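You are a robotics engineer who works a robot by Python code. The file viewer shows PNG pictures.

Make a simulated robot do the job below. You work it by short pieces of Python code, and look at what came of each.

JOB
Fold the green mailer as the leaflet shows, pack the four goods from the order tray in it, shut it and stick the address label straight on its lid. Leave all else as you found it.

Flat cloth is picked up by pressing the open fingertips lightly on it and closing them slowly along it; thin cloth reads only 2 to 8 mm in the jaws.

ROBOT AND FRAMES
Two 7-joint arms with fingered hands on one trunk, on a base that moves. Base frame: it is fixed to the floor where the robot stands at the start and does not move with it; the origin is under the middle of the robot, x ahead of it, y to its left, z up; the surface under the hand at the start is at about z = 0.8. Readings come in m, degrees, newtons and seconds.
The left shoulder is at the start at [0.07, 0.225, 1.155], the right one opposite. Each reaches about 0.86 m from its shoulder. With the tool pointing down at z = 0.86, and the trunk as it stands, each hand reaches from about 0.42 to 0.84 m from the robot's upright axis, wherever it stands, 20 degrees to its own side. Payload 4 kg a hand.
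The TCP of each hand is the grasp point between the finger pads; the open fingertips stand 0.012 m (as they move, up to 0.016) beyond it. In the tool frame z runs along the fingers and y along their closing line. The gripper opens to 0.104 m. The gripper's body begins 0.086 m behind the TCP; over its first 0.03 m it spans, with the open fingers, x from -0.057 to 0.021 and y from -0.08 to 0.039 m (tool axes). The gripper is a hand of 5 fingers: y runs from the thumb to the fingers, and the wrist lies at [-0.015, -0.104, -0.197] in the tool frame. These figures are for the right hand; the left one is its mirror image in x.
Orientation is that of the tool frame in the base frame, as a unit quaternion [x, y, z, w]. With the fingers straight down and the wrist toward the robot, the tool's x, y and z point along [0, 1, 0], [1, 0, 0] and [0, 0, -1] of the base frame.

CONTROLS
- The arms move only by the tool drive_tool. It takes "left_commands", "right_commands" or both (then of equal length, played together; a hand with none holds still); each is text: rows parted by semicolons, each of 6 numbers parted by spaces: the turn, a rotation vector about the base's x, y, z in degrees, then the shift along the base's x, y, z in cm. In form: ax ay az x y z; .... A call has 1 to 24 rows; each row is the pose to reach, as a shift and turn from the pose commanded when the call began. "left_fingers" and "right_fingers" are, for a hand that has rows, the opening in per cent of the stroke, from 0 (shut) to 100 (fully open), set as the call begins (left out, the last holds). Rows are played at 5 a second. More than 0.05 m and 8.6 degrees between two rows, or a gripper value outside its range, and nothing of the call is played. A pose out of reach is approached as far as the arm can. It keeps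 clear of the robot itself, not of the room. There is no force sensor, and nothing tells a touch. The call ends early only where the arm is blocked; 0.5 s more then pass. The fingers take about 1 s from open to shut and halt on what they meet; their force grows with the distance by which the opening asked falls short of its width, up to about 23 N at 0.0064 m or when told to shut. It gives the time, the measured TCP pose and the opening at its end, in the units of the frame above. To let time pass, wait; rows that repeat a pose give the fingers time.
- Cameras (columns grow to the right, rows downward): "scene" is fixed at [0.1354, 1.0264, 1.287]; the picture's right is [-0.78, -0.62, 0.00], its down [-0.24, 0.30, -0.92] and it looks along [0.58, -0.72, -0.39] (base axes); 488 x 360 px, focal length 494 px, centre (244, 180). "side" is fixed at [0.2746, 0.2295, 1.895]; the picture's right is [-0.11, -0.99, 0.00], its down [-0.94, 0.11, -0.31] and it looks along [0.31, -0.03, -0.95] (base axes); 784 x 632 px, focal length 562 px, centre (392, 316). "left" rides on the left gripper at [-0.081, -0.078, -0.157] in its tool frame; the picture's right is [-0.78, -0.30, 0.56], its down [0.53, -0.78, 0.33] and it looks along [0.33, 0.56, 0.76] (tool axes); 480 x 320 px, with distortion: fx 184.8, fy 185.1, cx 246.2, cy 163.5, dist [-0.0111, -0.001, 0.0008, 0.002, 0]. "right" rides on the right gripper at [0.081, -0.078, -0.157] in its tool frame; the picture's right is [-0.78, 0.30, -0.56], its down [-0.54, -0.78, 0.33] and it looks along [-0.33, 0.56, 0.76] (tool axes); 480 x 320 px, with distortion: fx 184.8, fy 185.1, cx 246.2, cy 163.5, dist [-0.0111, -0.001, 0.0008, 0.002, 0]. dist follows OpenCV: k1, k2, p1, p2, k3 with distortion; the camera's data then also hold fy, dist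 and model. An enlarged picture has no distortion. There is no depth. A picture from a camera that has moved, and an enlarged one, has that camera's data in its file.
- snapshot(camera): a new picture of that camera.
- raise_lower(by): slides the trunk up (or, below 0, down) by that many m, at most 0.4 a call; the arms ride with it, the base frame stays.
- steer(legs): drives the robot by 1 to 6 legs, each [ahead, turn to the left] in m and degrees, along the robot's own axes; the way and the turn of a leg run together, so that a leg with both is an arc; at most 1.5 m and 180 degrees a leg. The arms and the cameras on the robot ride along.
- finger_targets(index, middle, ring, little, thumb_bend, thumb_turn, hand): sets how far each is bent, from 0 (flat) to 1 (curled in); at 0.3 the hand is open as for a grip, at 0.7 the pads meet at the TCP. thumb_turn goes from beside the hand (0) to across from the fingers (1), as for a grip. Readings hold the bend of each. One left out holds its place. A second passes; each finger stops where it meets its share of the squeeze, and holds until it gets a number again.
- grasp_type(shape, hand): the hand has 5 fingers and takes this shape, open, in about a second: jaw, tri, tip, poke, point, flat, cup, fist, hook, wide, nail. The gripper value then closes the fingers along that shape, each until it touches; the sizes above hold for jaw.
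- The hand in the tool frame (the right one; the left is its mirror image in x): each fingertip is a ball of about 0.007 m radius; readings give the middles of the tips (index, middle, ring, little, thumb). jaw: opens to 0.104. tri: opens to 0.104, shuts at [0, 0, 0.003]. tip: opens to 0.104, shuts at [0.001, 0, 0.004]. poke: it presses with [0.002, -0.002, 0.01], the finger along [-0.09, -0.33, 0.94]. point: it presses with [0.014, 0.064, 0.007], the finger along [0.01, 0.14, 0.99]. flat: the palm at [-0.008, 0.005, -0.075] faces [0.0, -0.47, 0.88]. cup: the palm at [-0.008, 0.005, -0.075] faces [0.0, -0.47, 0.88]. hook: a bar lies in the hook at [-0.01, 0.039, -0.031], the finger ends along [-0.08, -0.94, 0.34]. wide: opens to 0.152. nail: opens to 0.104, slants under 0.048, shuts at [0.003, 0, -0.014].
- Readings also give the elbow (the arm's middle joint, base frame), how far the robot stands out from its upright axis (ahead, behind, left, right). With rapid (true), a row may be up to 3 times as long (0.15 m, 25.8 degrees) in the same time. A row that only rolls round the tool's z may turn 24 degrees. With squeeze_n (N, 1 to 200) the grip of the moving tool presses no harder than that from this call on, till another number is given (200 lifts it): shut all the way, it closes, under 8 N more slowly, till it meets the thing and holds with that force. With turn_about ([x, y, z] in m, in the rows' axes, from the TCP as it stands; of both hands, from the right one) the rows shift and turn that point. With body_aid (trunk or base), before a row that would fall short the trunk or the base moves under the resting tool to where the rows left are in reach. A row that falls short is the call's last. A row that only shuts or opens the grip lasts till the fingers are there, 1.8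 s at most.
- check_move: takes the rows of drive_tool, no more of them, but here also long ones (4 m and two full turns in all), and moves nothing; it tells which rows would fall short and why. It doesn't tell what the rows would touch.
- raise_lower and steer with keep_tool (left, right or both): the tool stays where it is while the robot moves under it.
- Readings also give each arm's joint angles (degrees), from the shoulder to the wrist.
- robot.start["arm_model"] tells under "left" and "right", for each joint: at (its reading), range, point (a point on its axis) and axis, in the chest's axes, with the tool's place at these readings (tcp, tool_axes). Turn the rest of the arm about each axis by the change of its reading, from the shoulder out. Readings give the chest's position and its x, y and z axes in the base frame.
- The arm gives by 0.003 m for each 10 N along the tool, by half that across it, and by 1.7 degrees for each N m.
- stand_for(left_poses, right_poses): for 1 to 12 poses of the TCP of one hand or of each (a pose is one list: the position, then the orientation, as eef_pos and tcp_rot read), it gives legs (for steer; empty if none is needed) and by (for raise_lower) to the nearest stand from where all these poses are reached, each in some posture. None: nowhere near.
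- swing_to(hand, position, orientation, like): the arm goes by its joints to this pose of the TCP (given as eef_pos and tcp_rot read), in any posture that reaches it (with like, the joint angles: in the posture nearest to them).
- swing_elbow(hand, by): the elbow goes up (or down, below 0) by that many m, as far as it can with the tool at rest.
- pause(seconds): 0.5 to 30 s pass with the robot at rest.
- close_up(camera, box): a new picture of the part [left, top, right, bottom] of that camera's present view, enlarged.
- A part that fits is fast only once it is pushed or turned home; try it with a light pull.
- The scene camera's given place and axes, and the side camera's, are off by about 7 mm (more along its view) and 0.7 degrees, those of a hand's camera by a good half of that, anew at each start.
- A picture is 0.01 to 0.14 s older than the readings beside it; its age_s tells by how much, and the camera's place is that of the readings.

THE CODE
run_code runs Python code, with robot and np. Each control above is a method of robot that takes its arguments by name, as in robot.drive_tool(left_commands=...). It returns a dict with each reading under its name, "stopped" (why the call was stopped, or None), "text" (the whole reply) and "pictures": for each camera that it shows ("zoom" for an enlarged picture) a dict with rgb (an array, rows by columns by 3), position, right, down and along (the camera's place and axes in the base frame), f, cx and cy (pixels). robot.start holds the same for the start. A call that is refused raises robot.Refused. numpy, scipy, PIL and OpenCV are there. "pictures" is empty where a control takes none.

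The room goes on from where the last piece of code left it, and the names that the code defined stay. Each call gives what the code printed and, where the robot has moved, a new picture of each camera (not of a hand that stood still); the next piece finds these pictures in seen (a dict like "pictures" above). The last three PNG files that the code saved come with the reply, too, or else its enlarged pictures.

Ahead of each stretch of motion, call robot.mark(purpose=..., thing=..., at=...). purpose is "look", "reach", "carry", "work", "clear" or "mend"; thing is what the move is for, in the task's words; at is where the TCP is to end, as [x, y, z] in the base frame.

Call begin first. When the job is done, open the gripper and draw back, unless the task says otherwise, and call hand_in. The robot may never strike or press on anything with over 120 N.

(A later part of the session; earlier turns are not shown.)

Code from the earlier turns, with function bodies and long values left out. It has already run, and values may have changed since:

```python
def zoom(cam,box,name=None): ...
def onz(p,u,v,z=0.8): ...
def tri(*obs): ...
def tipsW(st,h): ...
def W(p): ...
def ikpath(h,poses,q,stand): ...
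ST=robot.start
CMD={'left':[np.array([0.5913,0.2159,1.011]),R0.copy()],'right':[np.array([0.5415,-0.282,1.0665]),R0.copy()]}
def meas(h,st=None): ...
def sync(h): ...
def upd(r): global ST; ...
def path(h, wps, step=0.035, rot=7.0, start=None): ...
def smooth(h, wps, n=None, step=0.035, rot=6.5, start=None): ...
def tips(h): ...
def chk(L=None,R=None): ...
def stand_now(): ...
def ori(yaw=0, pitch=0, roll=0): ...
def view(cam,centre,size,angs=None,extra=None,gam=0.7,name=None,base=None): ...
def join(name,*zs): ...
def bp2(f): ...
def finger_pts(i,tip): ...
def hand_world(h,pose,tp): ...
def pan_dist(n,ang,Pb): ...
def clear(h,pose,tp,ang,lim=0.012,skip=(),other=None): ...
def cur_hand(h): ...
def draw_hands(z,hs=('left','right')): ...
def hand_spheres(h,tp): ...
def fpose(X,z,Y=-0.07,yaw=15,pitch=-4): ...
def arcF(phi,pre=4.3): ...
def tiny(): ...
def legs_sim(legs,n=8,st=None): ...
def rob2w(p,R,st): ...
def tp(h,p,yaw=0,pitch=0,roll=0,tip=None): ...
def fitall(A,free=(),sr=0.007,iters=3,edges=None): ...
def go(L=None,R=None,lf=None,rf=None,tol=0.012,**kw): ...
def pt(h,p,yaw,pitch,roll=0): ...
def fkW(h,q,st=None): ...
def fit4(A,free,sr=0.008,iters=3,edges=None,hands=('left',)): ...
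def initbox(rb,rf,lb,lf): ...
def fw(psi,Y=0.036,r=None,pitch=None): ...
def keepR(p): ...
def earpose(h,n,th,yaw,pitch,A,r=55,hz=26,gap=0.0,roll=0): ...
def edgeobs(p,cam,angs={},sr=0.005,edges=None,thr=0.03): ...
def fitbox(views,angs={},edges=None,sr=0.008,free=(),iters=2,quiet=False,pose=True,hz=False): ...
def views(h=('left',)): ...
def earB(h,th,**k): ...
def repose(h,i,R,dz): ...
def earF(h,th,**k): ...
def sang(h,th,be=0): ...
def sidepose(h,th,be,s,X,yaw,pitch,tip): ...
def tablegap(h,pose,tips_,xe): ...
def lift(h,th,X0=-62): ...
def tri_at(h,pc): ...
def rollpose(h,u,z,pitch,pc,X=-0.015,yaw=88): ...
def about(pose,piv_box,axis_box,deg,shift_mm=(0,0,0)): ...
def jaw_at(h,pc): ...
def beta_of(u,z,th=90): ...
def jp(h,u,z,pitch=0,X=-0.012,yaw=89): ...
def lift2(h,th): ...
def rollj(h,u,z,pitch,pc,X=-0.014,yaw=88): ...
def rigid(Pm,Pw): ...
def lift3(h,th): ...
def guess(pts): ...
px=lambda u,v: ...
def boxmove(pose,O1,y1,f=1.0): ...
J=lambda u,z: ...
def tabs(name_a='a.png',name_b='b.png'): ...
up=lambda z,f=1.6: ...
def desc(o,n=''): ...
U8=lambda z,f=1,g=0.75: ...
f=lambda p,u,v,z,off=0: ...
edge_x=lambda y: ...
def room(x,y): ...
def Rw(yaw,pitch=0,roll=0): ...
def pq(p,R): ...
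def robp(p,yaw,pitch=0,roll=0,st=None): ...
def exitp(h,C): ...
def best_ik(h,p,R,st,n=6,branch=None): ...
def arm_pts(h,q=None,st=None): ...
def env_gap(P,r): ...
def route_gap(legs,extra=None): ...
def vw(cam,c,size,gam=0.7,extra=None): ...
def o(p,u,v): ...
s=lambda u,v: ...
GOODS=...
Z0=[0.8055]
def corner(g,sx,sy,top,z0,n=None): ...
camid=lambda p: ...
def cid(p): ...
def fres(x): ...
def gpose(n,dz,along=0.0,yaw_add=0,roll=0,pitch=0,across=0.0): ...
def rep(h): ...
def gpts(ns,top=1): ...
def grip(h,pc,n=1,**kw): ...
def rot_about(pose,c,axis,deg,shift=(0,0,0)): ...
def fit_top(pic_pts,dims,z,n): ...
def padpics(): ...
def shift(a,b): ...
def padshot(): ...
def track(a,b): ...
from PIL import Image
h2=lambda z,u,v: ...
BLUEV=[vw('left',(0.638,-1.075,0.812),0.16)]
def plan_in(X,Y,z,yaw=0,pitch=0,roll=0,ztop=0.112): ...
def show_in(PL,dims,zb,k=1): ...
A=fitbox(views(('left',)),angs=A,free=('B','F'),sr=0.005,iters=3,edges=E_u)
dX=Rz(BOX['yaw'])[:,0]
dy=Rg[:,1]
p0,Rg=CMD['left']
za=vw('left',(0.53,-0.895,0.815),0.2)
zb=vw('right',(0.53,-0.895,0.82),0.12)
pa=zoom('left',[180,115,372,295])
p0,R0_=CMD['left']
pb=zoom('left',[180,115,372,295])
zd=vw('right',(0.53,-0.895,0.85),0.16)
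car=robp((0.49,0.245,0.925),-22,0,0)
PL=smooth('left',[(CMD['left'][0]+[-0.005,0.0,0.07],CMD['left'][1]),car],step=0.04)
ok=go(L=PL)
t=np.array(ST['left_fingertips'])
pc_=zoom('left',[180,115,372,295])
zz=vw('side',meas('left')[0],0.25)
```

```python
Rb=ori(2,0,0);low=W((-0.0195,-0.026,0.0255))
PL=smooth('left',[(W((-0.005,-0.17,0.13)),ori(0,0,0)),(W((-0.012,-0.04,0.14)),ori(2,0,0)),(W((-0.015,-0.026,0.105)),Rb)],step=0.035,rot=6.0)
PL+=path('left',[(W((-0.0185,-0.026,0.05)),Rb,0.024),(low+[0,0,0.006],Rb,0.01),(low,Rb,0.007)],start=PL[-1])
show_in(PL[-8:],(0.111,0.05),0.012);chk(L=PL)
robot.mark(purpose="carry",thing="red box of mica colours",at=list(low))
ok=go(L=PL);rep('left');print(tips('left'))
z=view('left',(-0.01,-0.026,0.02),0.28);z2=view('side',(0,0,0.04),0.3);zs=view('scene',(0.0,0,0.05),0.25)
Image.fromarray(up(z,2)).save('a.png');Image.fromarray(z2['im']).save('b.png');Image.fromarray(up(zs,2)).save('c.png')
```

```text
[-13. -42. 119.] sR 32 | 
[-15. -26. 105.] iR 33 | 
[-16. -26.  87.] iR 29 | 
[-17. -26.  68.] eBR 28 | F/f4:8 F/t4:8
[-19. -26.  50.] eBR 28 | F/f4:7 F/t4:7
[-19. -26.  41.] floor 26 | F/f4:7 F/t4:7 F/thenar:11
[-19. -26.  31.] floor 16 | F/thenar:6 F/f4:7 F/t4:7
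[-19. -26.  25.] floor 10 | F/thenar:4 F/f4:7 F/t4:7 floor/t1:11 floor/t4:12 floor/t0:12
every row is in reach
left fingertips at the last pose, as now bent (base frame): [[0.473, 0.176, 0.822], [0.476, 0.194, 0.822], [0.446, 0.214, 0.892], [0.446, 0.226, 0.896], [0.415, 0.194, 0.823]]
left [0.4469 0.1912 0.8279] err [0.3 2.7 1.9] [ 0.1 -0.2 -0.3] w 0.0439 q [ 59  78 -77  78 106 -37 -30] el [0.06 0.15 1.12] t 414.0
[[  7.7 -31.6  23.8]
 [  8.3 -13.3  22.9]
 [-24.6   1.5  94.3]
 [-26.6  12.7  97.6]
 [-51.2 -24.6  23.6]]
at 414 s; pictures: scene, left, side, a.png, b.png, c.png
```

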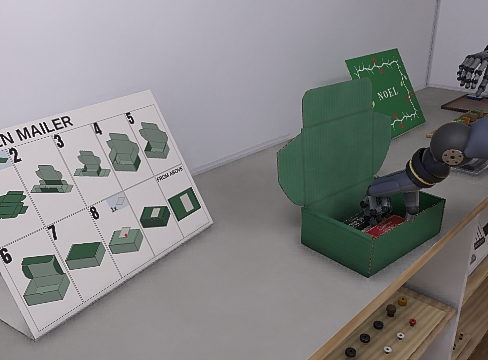

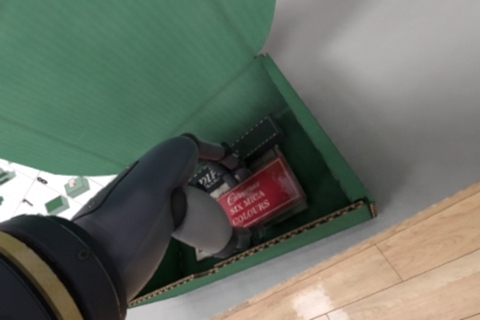

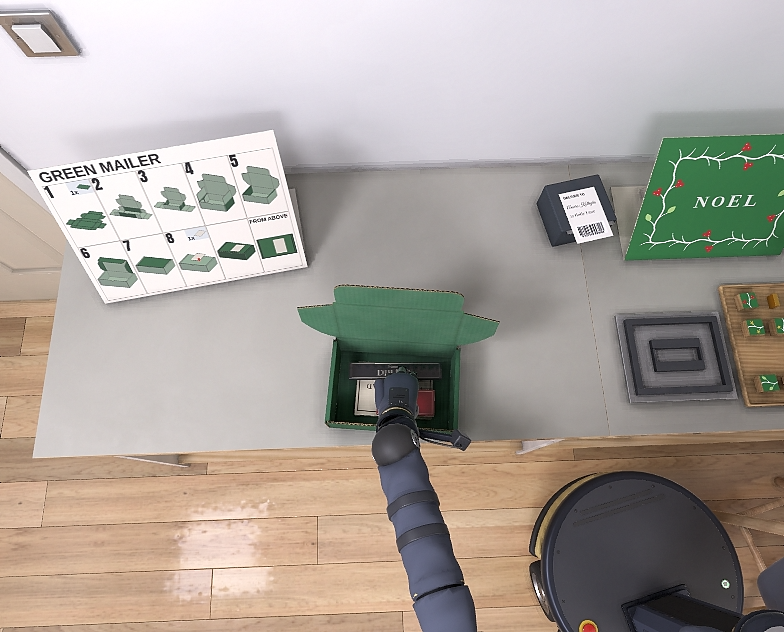

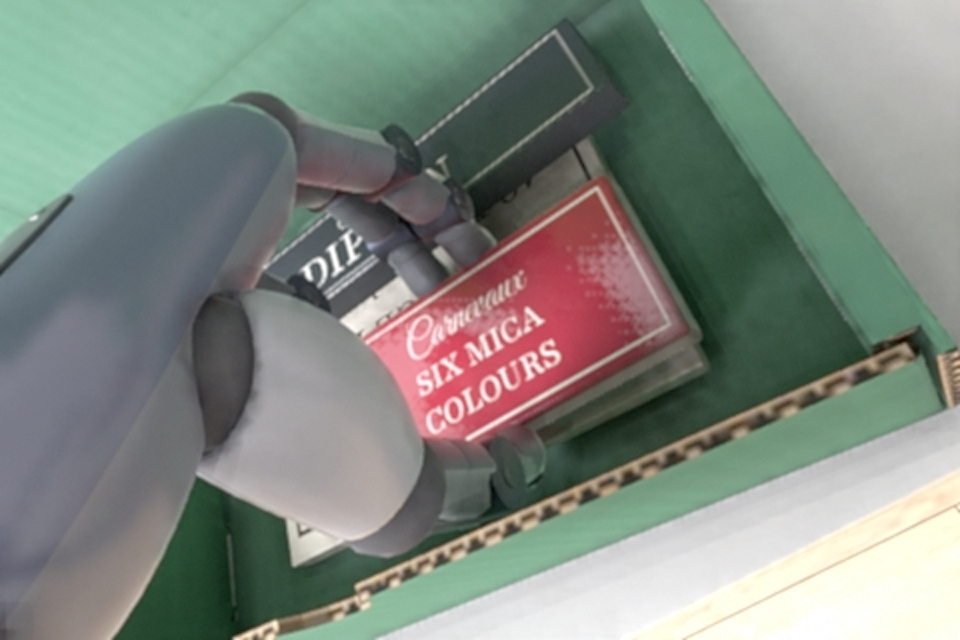

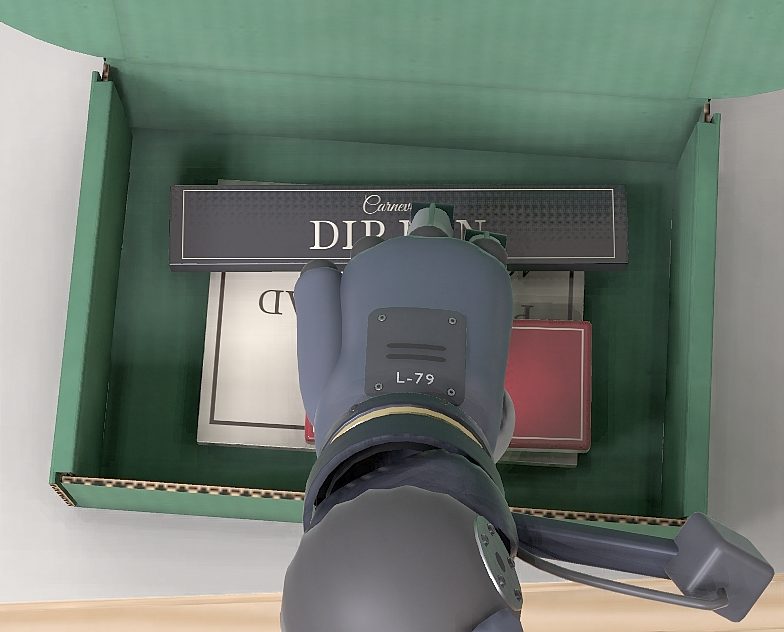

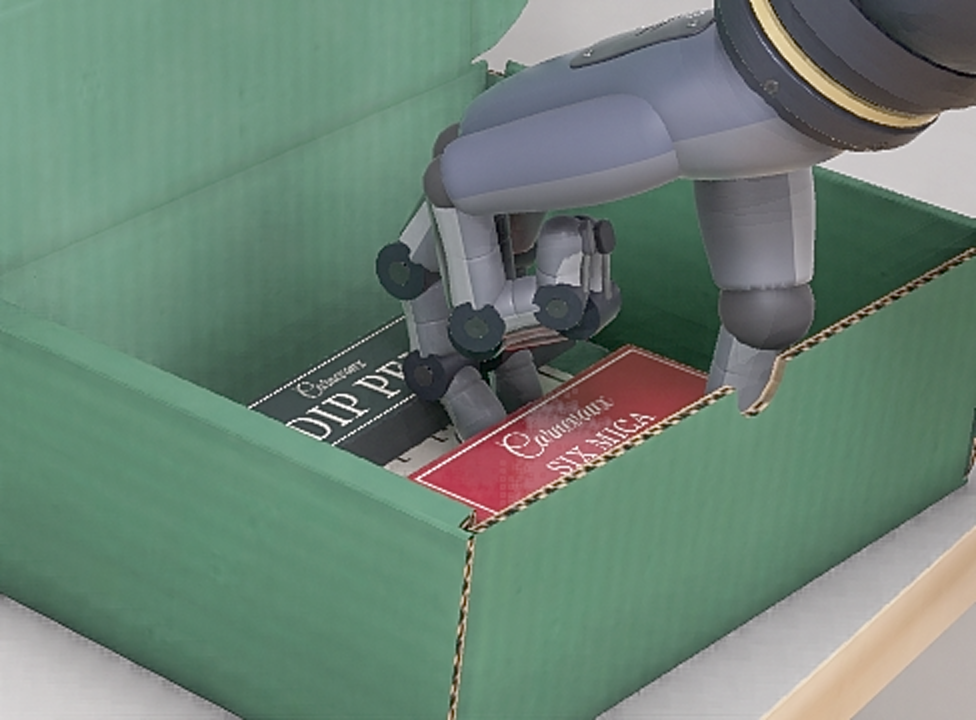

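```python
p0,Rb=CMD['left']
go(L=[(p0+[0,0,-0.0025]-0.0005*dX,Rb)]);print(tips('left'))
robot.mark(purpose="clear",thing="red box of mica colours",at=list(W((-0.02,-0.026,0.13))))
grip('left',52);print(tips('left'),ST['left_width'])
z=view('left',(-0.01,-0.026,0.02),0.22);z2=view('side',(0,0,0.04),0.3)
Image.fromarray(up(z,2)).save('a.png');Image.fromarray(z2['im']).save('b.png')
Image.fromarray(np.hstack([up(b,1.0) for b in BLUEV])).save('c.png')
```

```text
[[  7.4 -32.9  22.1]
 [  8.1 -14.6  21.2]
 [-25.    0.1  92.5]
 [-26.9  11.3  95.8]
 [-51.4 -25.9  21.8]]
[[ 13.2 -32.3  21.1]
 [ 12.2 -14.7  21. ]
 [-24.9   0.   91.9]
 [-26.8  11.3  95.2]
 [-57.2 -25.5  22. ]] 0.0549
at 416 s; pictures: scene, left, side, a.png, b.png, c.png
```

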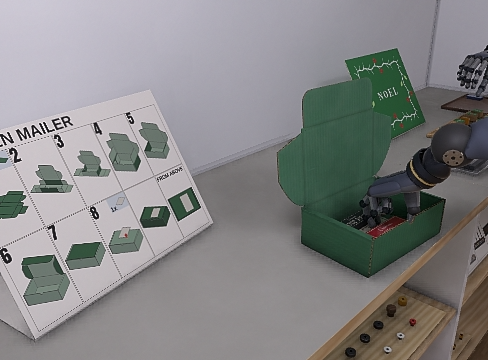

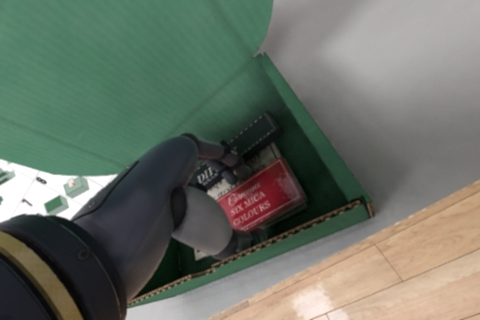

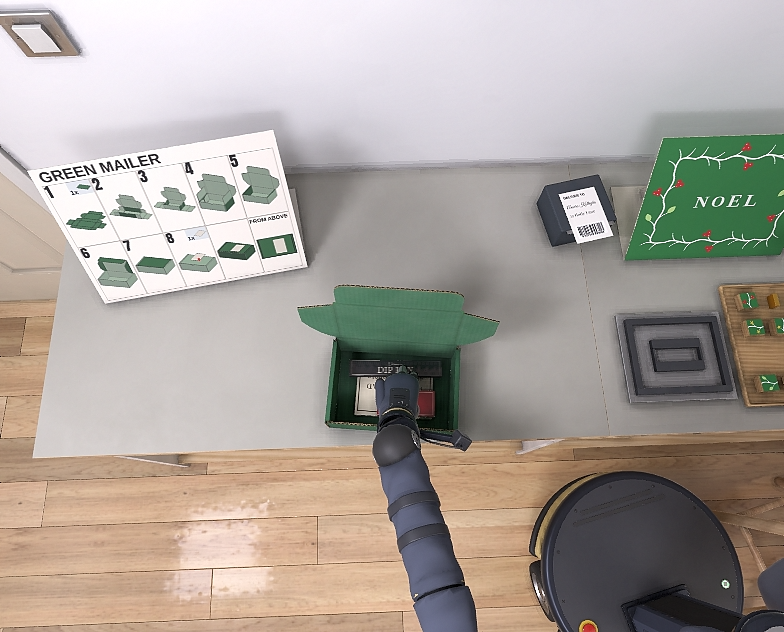

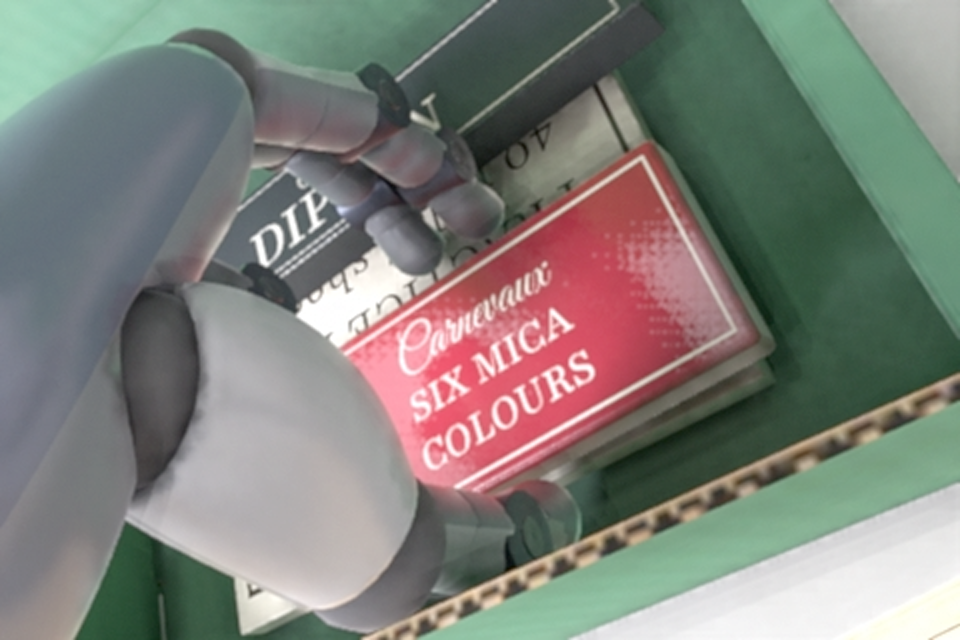

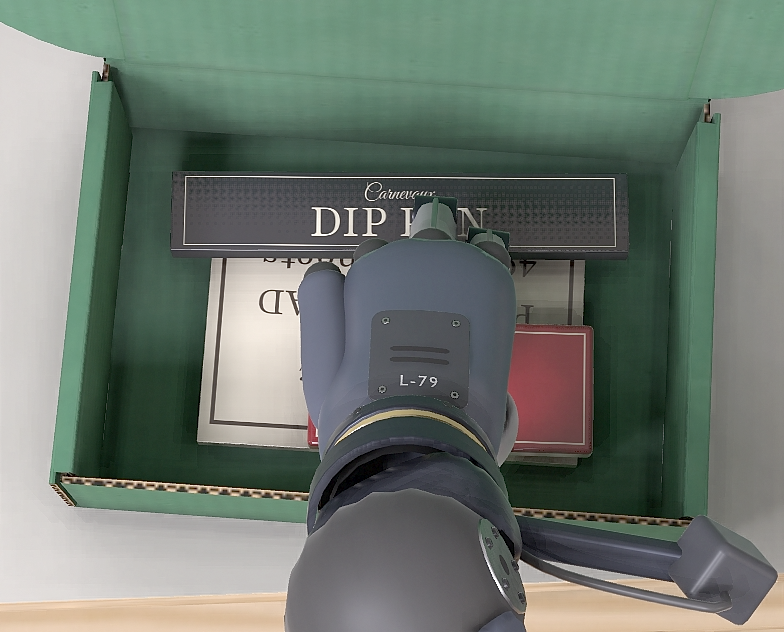

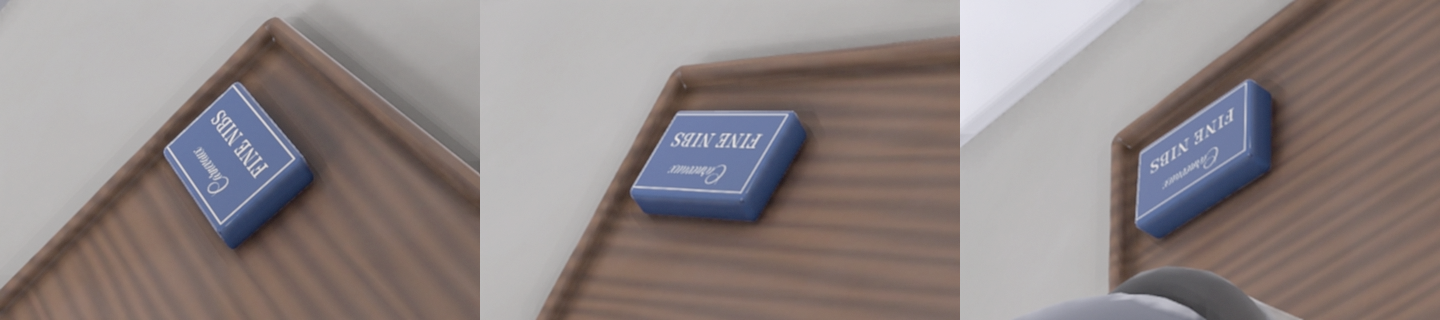

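```python
cs=[[(299,158),(308,113),(286,83)],[(235,85),(199,113),(179,163)],[(168,150),(156,191),(178,217)],[(222,225),(262,195),(287,147)],[(273,38),(203,85),(163,147)],[(274,17),(196,66),(153,137)]]
PB=[]
for c in cs:
    X,e=tri(*[(BLUEV[i],*c[i]) for i in range(3)]);PB.append(X);print(X.round(4),e)
PB=np.array(PB);d=PB[1]+PB[2]-PB[0]-PB[3];print(PB[:4].mean(0),np.degrees(np.arctan2(d[1],d[0])),np.linalg.norm(d)/2,np.linalg.norm(PB[2]+PB[3]-PB[0]-PB[1])/2)
GOODS['blue'][:]=[PB[:4,0].mean(),PB[:4,1].mean(),np.degrees(np.arctan2(d[1],d[0])),0.054,0.034,PB[:4,2].mean()-Z0[0]]
x0,y0,h0=ST['robot x, y, heading'];cz_=ST['chest position'][2]
for name,kw in [('-90',dict(yaw_add=-90)),('-90 r10',dict(yaw_add=-90,roll=10)),('-90 r20',dict(yaw_add=-90,roll=20)),('-90 p15',dict(yaw_add=-90,pitch=15)),('0',dict(yaw_add=0))]:
  for dz in (0,-0.06,-0.12):
    out=[]
    for hd in (-66,-74,-82,-90,-98):
        q,e,el,mg=best_ik('left',*gpose('blue',0.012,**kw),(x0,y0,hd,cz_+dz),n=2,branch=-1);out.append('%d: e%.0f m%d q4=%d elz%.2f'%(hd,e*1e3,mg,q[3],el[2]))
    print(name,dz,out)
```

```text
[ 0.6095 -1.0847  0.8182] [0.0003, 0.0008, 0.0006]
[ 0.6644 -1.0923  0.8164] [0.0007, 0.001, 0.0009]
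[ 0.6629 -1.0606  0.8194] [0.0008, 0.0014, 0.0009]
[ 0.6114 -1.0542  0.8194] [0.0009, 0.0013, 0.001]
[ 0.6782 -1.1139  0.8101] [0.0002, 0.0006, 0.0006]
[ 0.6802 -1.118   0.814 ] [0.0003, 0.0009, 0.0007]
[ 0.637  -1.0729  0.8183] -7.5043691062273625 0.0536648431828738 0.031148518242294032
-90 0 ['-66: e71 m5 q4=7 elz1.09', '-74: e51 m5 q4=7 elz1.09', '-82: e33 m5 q4=7 elz1.09', '-90: e19 m5 q4=7 elz1.09', '-98: e9 m5 q4=7 elz1.09']
-90 -0.06 ['-66: e62 m5 q4=7 elz1.06', '-74: e42 m5 q4=7 elz1.06', '-82: e25 m5 q4=7 elz1.06', '-90: e11 m5 q4=7 elz1.06', '-98: e1 m8 q4=10 elz1.05']
-90 -0.12 ['-66: e57 m5 q4=7 elz1.02', '-74: e37 m5 q4=7 elz1.03', '-82: e20 m5 q4=7 elz1.03', '-90: e7 m5 q4=7 elz1.03', '-98: e0 m19 q4=21 elz1.01']
-90 r10 0 ['-66: e57 m5 q4=7 elz1.09', '-74: e35 m5 q4=7 elz1.09', '-82: e16 m5 q4=7 elz1.09', '-90: e1 m7 q4=9 elz1.08', '-98: e0 m28 q4=30 elz1.05']
-90 r10 -0.06 ['-66: e47 m5 q4=7 elz1.06', '-74: e26 m5 q4=7 elz1.06', '-82: e8 m5 q4=7 elz1.06', '-90: e0 m25 q4=27 elz1.03', '-98: e0 m37 q4=39 elz1.00']
-90 r10 -0.12 ['-66: e42 m5 q4=7 elz1.02', '-74: e21 m5 q4=7 elz1.03', '-82: e3 m6 q4=8 elz1.03', '-90: e0 m30 q4=32 elz0.99', '-98: e0 m41 q4=43 elz0.99']
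-90 r20 0 ['-66: e43 m5 q4=7 elz1.08', '-74: e20 m5 q4=7 elz1.08', '-82: e1 m8 q4=10 elz1.08', '-90: e0 m33 q4=35 elz1.05', '-98: e0 m43 q4=45 elz1.06']
-90 r20 -0.06 ['-66: e33 m5 q4=7 elz1.05', '-74: e11 m5 q4=7 elz1.05', '-82: e0 m26 q4=28 elz1.03', '-90: e0 m41 q4=43 elz0.99', '-98: e0 m50 q4=52 elz1.01']
-90 r20 -0.12 ['-66: e27 m5 q4=7 elz1.02', '-74: e6 m5 q4=7 elz1.03', '-82: e0 m32 q4=34 elz0.99', '-90: e0 m45 q4=47 elz0.96', '-98: e0 m53 q4=55 elz1.00']
-90 p15 0 ['-66: e55 m5 q4=7 elz1.07', '-74: e34 m5 q4=7 elz1.07', '-82: e17 m5 q4=7 elz1.07', '-90: e4 m5 q4=7 elz1.07', '-98: e0 m21 q4=23 elz1.03']
-90 p15 -0.06 ['-66: e43 m5 q4=7 elz1.04', '-74: e23 m5 q4=7 elz1.04', '-82: e7 m5 q4=7 elz1.04', '-90: e0 m24 q4=26 elz1.01', '-98: e0 m34 q4=36 elz0.99']
-90 p15 -0.12 ['-66: e36 m5 q4=7 elz1.01', '-74: e16 m5 q4=7 elz1.01', '-82: e1 m9 q4=11 elz1.00', '-90: e0 m32 q4=34 elz0.96', '-98: e0 m40 q4=42 elz0.93']
0 0 ['-66: e71 m5 q4=7 elz1.09', '-74: e48 m5 q4=7 elz1.09', '-82: e27 m5 q4=7 elz1.09', '-90: e10 m5 q4=7 elz1.09', '-98: e0 m22 q4=24 elz1.08']
0 -0.06 ['-66: e62 m5 q4=7 elz1.06', '-74: e39 m5 q4=7 elz1.06', '-82: e19 m5 q4=7 elz1.06', '-90: e1 m7 q4=9 elz1.06', '-98: e0 m33 q4=35 elz1.01']
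0 -0.12 ['-66: e57 m5 q4=7 elz1.02', '-74: e35 m5 q4=7 elz1.03', '-82: e15 m5 q4=7 elz1.03', '-90: e0 m18 q4=20 elz1.01', '-98: e0 m33 q4=39 elz1.00']
at 416 s; pictures: none, as the robot has not moved
```

```python
p0,Rb=CMD['left']
car=robp((0.49,0.245,0.935),-12,0,8)
PL=path('left',[(p0+[0,0,0.012]+0.001*dX,Rb,0.012)])
PL+=smooth('left',[(W((-0.012,-0.026,0.10)),ori(2,0,0)),(W((-0.01,-0.03,0.16)),ori(2,0,0)),(W((-0.005,-0.12,0.14)),ori(4,0,3)),car],step=0.045,rot=7.5,start=PL[-1])
print([clear('left',x,ST['left_fingertips'],A,lim=0.015) for x in PL]);chk(L=PL)
ok=go(L=PL);rep('left')
z2=view('side',(0,0,0.04),0.3);Image.fromarray(z2['im']).save('b.png');tiny()
route_gap([[0,-98.5]])
for hd in (-72,-80,-88): print(hd,arm_pts('right',None,(x0,y0,hd,cz_))[0][[0,5,11]].round(2))
```

```text
['F/f4:1 F/t4:1 F/thenar:2', 'F/f4:1 F/t4:1 F/thenar:5', 'F/f4:2 F/t4:2', '', '', '', '', '', '', '', '', '']
every row is in reach
left fingertips at the last pose, as now bent (base frame): [[0.483, -0.095, 0.93], [0.484, -0.077, 0.933], [0.447, -0.07, 1.004], [0.445, -0.058, 1.01], [0.414, -0.084, 0.932]]
left [ 0.4493 -0.0851  0.9376] err [-1.2  0.6  2.6] [ 0.2 -0.3 -0.1] w 0.0547 q [ 72  65 -76 128  49 -74  51] el [0.14 0.14 1.12] t 418.7
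{'l:mailer': 0.092, 'l:things': 0.081, 'l:noel': 0.092, 'l:wall': 0.208, 'r:mailer': 0.516, 'r:things': 0.089, 'r:noel': 0.147, 'r:wall': 0.119} base room [0.313 0.312] end [  0.013  -0.412 -88.3  ]
-72 [[-0.18 -0.55  1.17]
 [-0.45 -0.74  1.17]
 [-0.22 -0.93  1.08]]
-80 [[-0.2  -0.52  1.17]
 [-0.49 -0.67  1.17]
 [-0.29 -0.89  1.08]]
-88 [[-0.21 -0.49  1.17]
 [-0.52 -0.6   1.17]
 [-0.36 -0.84  1.08]]
at 419 s; pictures: scene, left, side, b.png
```

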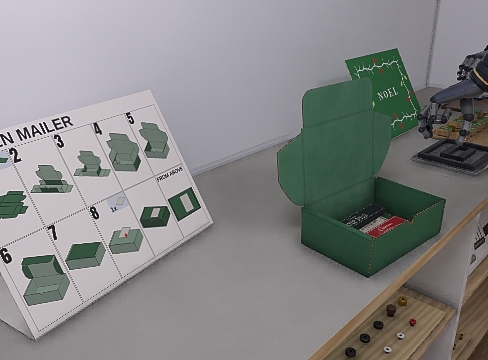

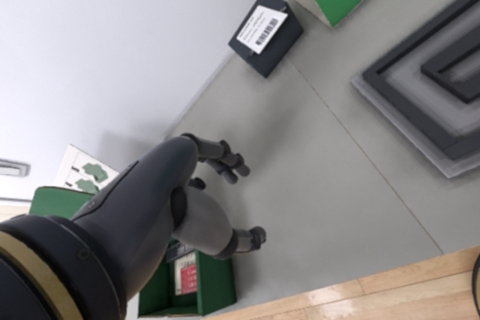

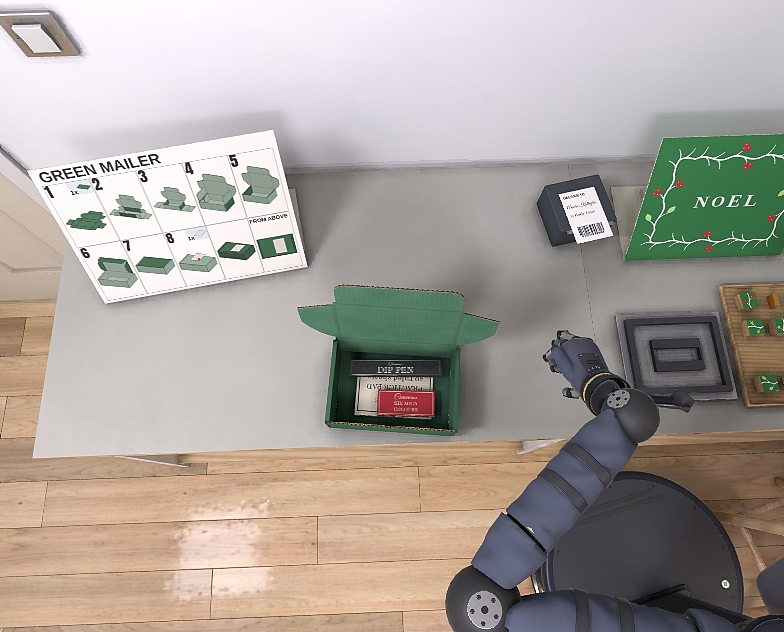

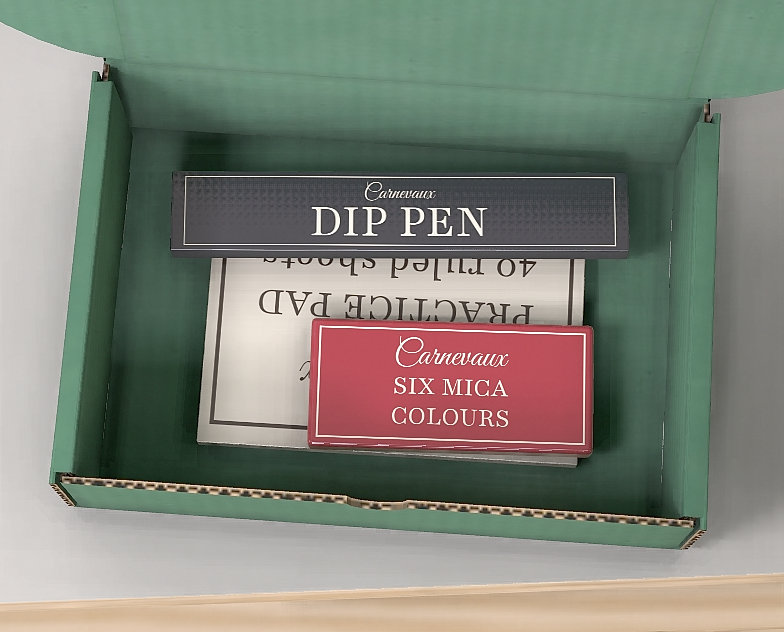

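```python
robot.mark(purpose="reach",thing="blue box of nibs",at=[0.637,-1.073,0.817])
r=upd(robot.steer(legs=[[0,-98.5]]));sync('left');sync('right')
print(ST['robot x, y, heading'],room(*ST['robot x, y, heading'][:2]));rep('left')
g=gpose('blue',0.04,yaw_add=-90,roll=20)
PL=smooth('left',[(g[0]+[-0.03,0.03,0.07],g[1]),g],step=0.04);chk(L=PL+[gpose('blue',0.011,yaw_add=-90,roll=20)])
print(ikpath('left',PL[::2]+[g,gpose('blue',0.011,yaw_add=-90,roll=20)],ST['left_joint angles'],stand_now()))
za=vw('left',(0.637,-1.073,0.81),0.25,extra=gpts(['blue','tray']))
Image.fromarray(up(za,2)).save('a.png');tiny()
```

```text
[0.0115, -0.4118, -92.6] (0.314, 0.313)
left [ 0.2348 -0.913   0.9358] err [0. 0. 0.] [0. 0. 0.] w 0.0547 q [ 72  65 -76 128  49 -74  51] el [ 0.52 -0.65  1.12] t 423.3
every row is in reach
left fingertips at the last pose, as now bent (base frame): [[0.626, -1.105, 0.812], [0.643, -1.107, 0.818], [0.643, -1.066, 0.88], [0.651, -1.066, 0.889], [0.643, -1.037, 0.816]]
[(array([ 71.,  68., -75., 126.,  50., -72.,  47.]), np.float64(0.0), array([ 0.53, -0.64,  1.12]), 18), (array([ 66.,  73., -70., 120.,  52., -67.,  38.]), np.float64(0.0), array([ 0.54, -0.62,  1.12]), 24), (array([ 60.,  76., -64., 111.,  55., -61.,  27.]), np.float64(0.0), array([ 0.54, -0.6 ,  1.12]), 33), (array([ 56.,  76., -60.,  98.,  58., -55.,  14.]), np.float64(0.0), array([ 0.54, -0.59,  1.12]), 46), (array([ 54.,  73., -55.,  81.,  62., -51.,   0.]), np.float64(0.0), array([ 0.54, -0.61,  1.11]), 63), (array([ 53.,  66., -51.,  64.,  65., -48., -15.]), np.float64(0.0), array([ 0.52, -0.63,  1.09]), 62), (array([ 54.,  57., -45.,  44.,  66., -45., -31.]), np.float64(0.0), array([ 0.49, -0.67,  1.06]), 42), (array([ 53.,  56., -41.,  44.,  64., -46., -31.]), np.float64(0.0), array([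 0.49, -0.67,  1.06]), 42), (array([ 51.,  53., -37.,  40.,  63., -44., -34.]), np.float64(0.0), array([ 0.48, -0.68,  1.05]), 38)]
at 423 s; pictures: scene, right, left, side, a.png
```

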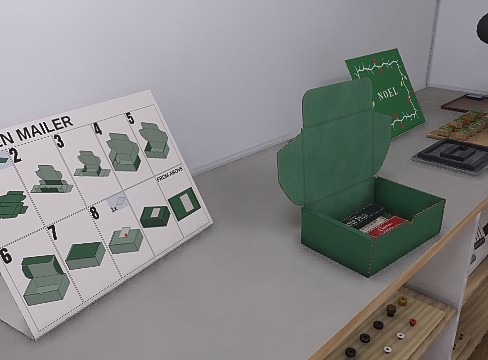

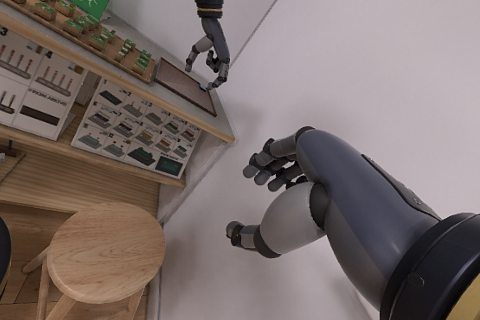

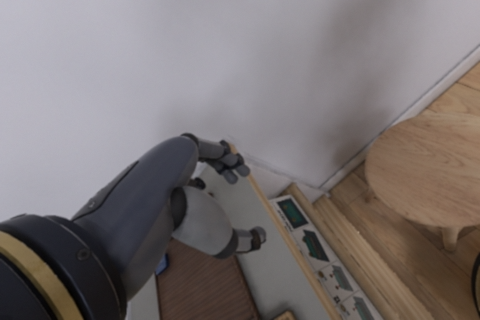

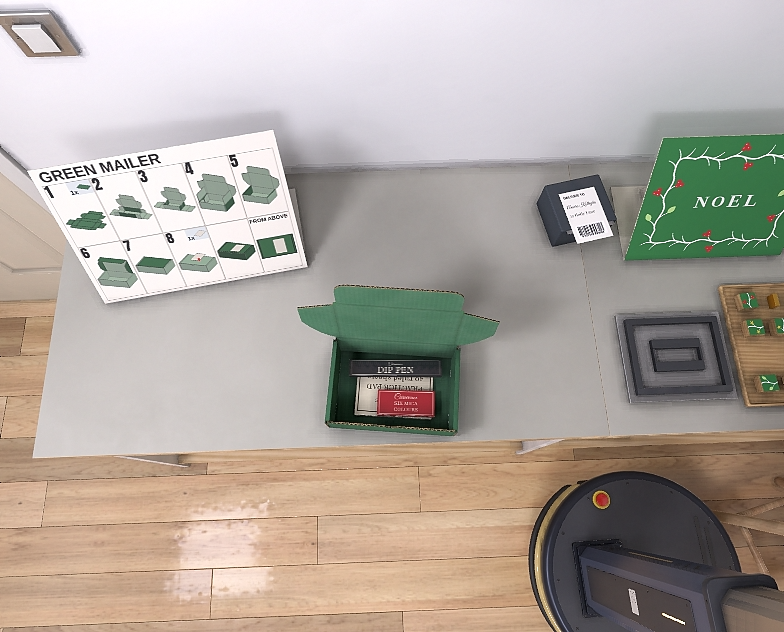

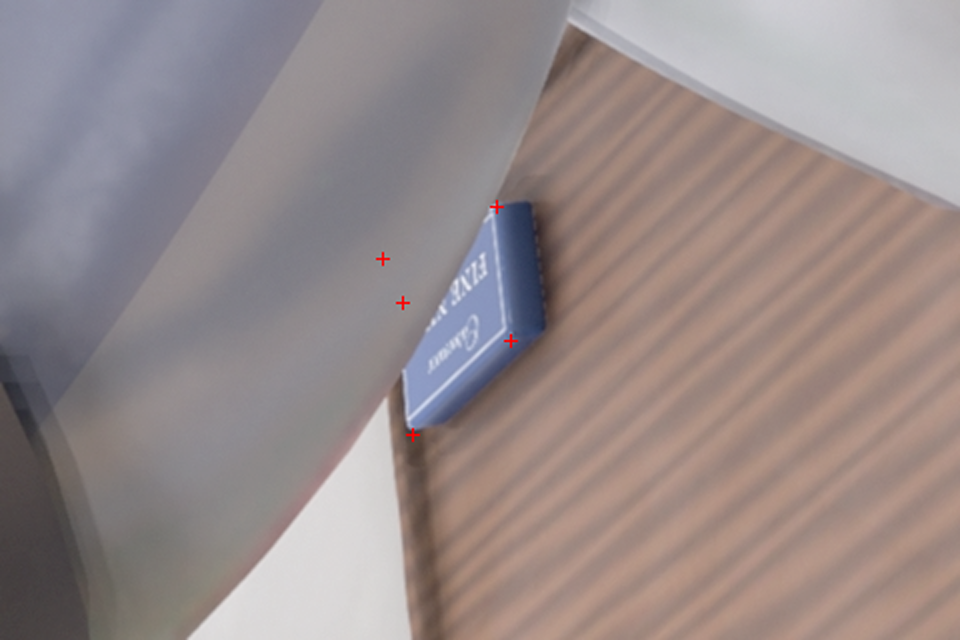

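```python
GOODS['blue'][3:5]=[0.056,0.034]
g=gpose('blue',0.032,yaw_add=-90,roll=15,across=-0.001)
PL=smooth('left',[(g[0]+[-0.03,0.03,0.08],g[1]),g],step=0.042);chk(L=PL+[gpose('blue',0.011,yaw_add=-90,roll=15)])
upd(robot.grasp_type(shape='tip',hand='left'))
ok=go(L=PL,lf=43);rep('left');print(ST['left_fingertips'],tipsW(ST,'left').round(4),ST['chest position'])
za=vw('left',(0.637,-1.073,0.815),0.16,extra=gpts(['blue']));zb=vw('right',(0.637,-1.073,0.825),0.16)
Image.fromarray(up(za,2)).save('a.png');Image.fromarray(up(zb,2)).save('b.png')
```

```text
every row is in reach
left fingertips at the last pose, as now bent (base frame): [[0.625, -1.105, 0.812], [0.643, -1.107, 0.817], [0.648, -1.067, 0.879], [0.657, -1.067, 0.888], [0.643, -1.037, 0.816]]
left [ 0.6352 -1.0702  0.836 ] err [-2.   1.7 -2.5] [ 0.2  0.4 -0.1] w 0.045 q [ 65  57 -69  37  91 -41 -36] el [ 0.49 -0.68  1.09] t 428.1
[[-0.0001, 0.0301, 0.0038], [0.0094, -0.0043, -0.0484], [0.0247, -0.0071, -0.0555], [0.0368, -0.0075, -0.0614], [-0.0001, -0.0306, 0.0028]] [[ 0.6321 -1.1001  0.8322]
 [ 0.6327 -1.0657  0.8852]
 [ 0.6459 -1.0646  0.896 ]
 [ 0.6561 -1.0656  0.9047]
 [ 0.6399 -1.0399  0.8334]] [0.0111, -0.4137, 1.1652]
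at 428 s; pictures: scene, left, side, a.png, b.png
```

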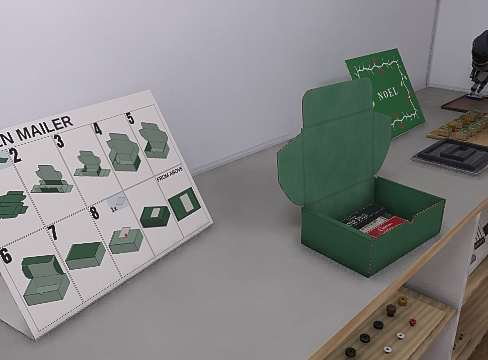

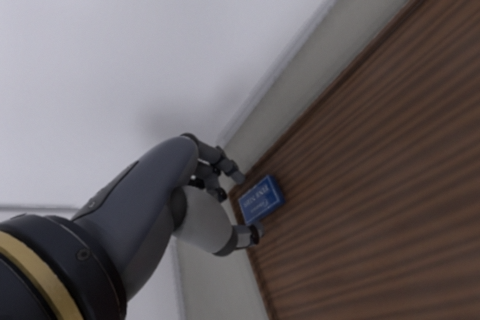

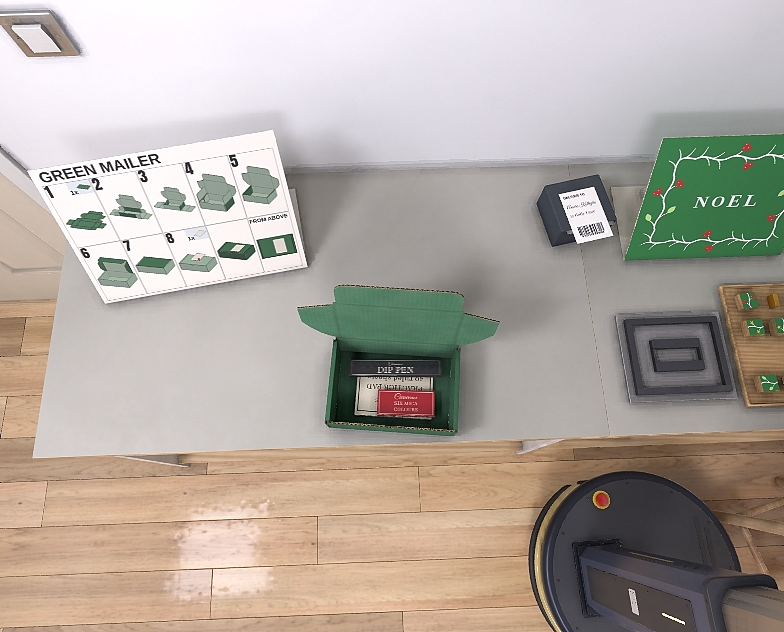

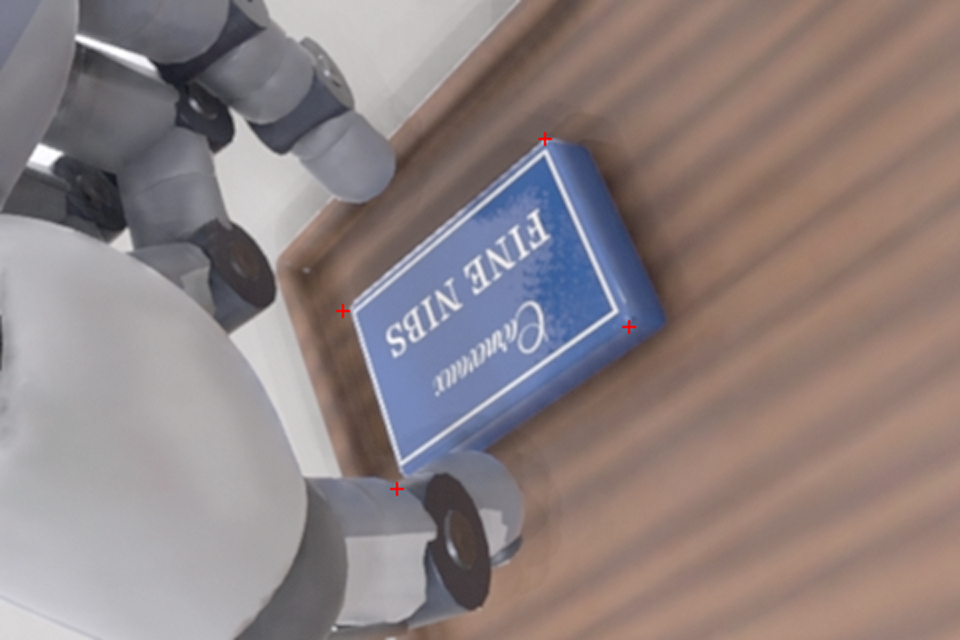

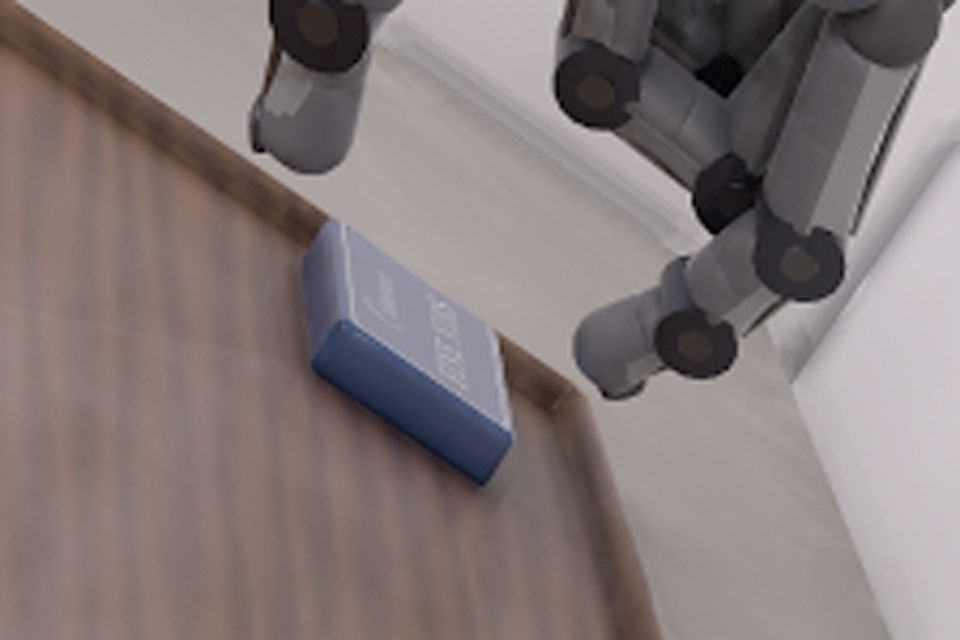

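```python
cs2=[(545,150),(354,310),(402,465),(617,312)]
for c,c2 in zip(cs,cs2): print(tri(*[(BLUEV[i],*c[i]) for i in range(3)],h2(za,*c2)))
P=np.array([onz(*h2(za,*q),0.8175) for q in cs2]);d=P[1]+P[2]-P[0]-P[3];print(P.round(4),P.mean(0),np.degrees(np.arctan2(d[1],d[0])))
cb=P.mean(0);tw=tipsW(ST,'left')[[0,4]];mid=tw.mean(0)
shift=np.r_[cb[:2]-mid[:2]+[0,0.0005],0.8147-tw[:,2].min()];print(shift)
p0,Rg=CMD['left']
ok=go(L=[(p0+shift*[1,1,0.4],Rg),(p0+shift*[1,1,0.8],Rg),(p0+shift,Rg)]);rep('left');print(tipsW(ST,'left').round(4))
za=vw('left',(0.637,-1.073,0.815),0.14);zb=vw('right',(0.637,-1.073,0.82),0.14)
Image.fromarray(up(za,2)).save('a.png');Image.fromarray(up(zb,2)).save('b.png')
```

```text
(array([ 0.6087, -1.0843,  0.8185]), [0.0006, 0.001, 0.0003, 0.0008])
(array([ 0.6633, -1.0921,  0.8167]), [0.001, 0.0006, 0.0015, 0.0018])
(array([ 0.6629, -1.0609,  0.8194]), [0.0006, 0.0016, 0.0007, 0.0006])
(array([ 0.6113, -1.0543,  0.8194]), [0.0008, 0.0014, 0.0009, 0.0004])
[[ 0.6084 -1.0848  0.8175]
 [ 0.6605 -1.092   0.8175]
 [ 0.6646 -1.0625  0.8175]
 [ 0.6123 -1.0556  0.8175]] [ 0.6365 -1.0737  0.8175] -7.712125368798859
[ 0.0005 -0.0032 -0.0175]
left [ 0.6373 -1.0737  0.8211] err [-0.3  1.4  0.1] [0.2 0.4 0. ] w 0.045 q [ 64  54 -68  31  92 -40 -41] el [ 0.48 -0.69  1.08] t 428.9
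[[ 0.6342 -1.1036  0.8173]
 [ 0.6348 -1.0692  0.8703]
 [ 0.648  -1.0681  0.8811]
 [ 0.6582 -1.0691  0.8898]
 [ 0.6419 -1.0434  0.8184]]
at 429 s; pictures: scene, left, side, a.png, b.png
```

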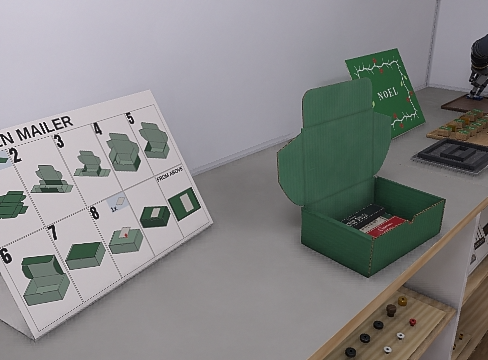

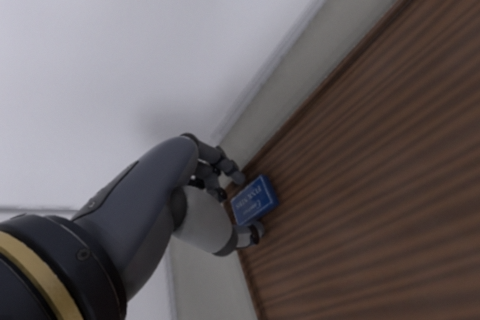

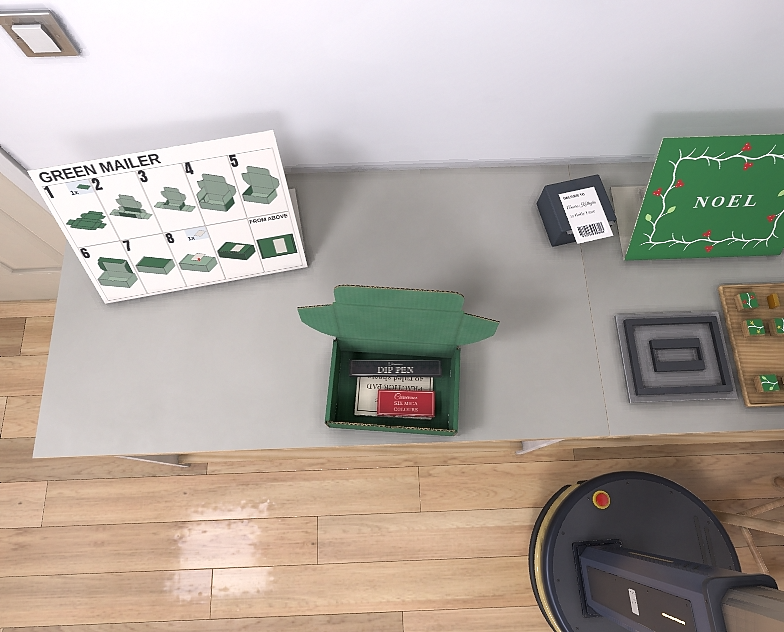

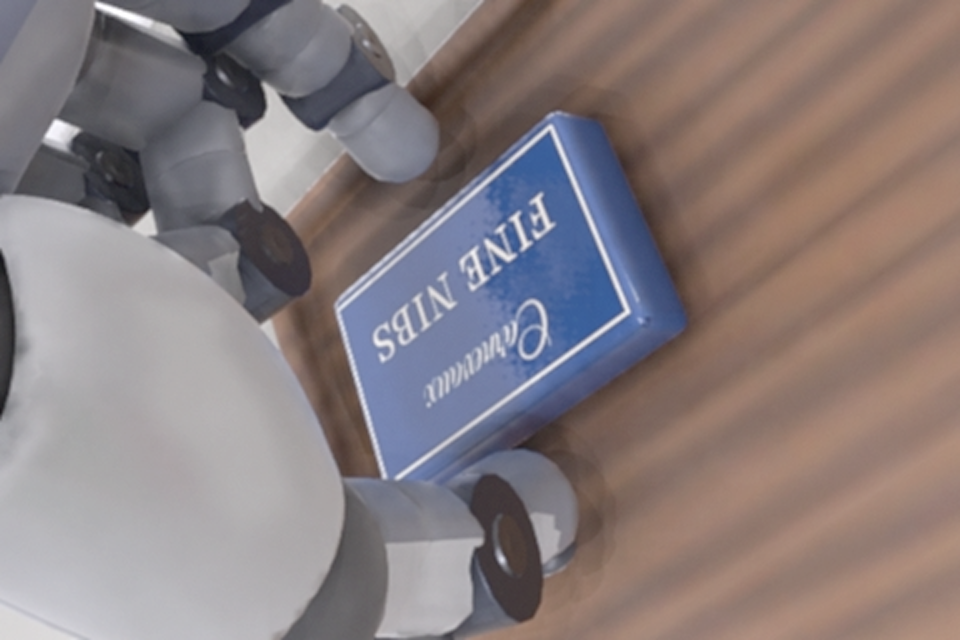

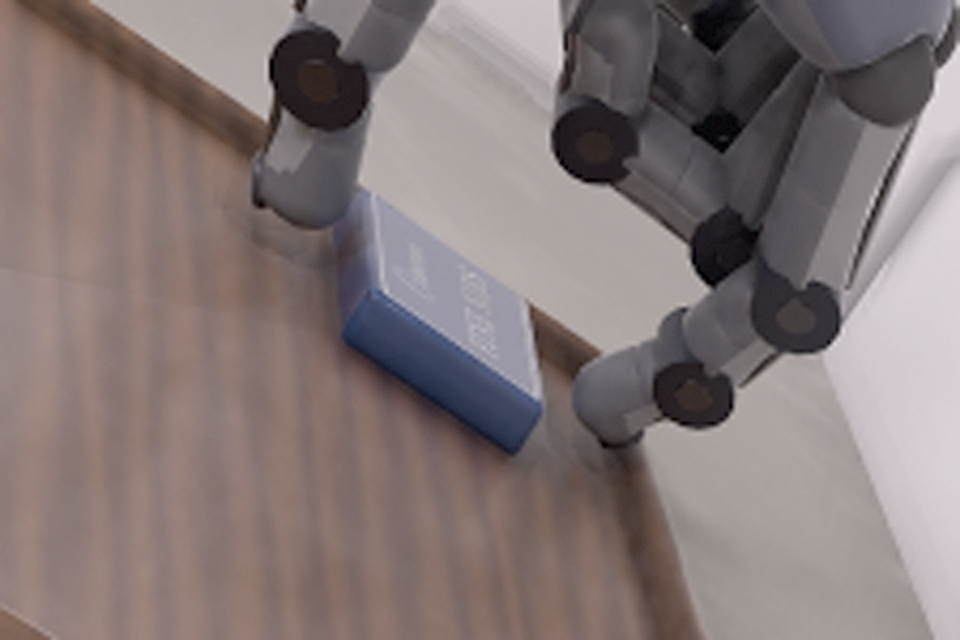

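```python
p0,Rg=CMD['left']
go(L=[(p0+[-0.001,0,-0.0034],Rg)],lf=38);rep('left');tw=tipsW(ST,'left');print(tw[[0,4]].round(4))
if tw[[0,4],2].max()<0.8162:
    grip('left',0,squeeze_n=6);rep('left');print(tipsW(ST,'left')[[0,4]].round(4),ST['left_fingertips'])
za=vw('left',(0.637,-1.073,0.815),0.14);zb=vw('right',(0.637,-1.073,0.82),0.14)
Image.fromarray(up(za,2)).save('a.png');Image.fromarray(up(zb,2)).save('b.png')
```

```text
left [ 0.6364 -1.0736  0.8182] err [-0.2  1.5  0.6] [ 0.1  0.4 -0. ] w 0.0382 q [ 64  54 -68  32  92 -40 -41] el [ 0.48 -0.69  1.08] t 429.6
[[ 0.6338 -1.0979  0.8155]
 [ 0.64   -1.0496  0.8151]]
left [ 0.6351 -1.0735  0.819 ] err [-1.5  1.6  1.4] [ 0.1  0.4 -0. ] w 0.0245 q [ 64  54 -68  32  92 -40 -41] el [ 0.48 -0.69  1.08] t 430.3
[[ 0.6337 -1.0962  0.8142]
 [ 0.64   -1.0512  0.8159]] [[0.0003, 0.0227, 0.005], [0.0091, -0.0044, -0.047], [0.0246, -0.0068, -0.0551], [0.0354, -0.0077, -0.0612], [0.0011, -0.0227, 0.0035]]
at 430 s; pictures: scene, left, side, a.png, b.png
```

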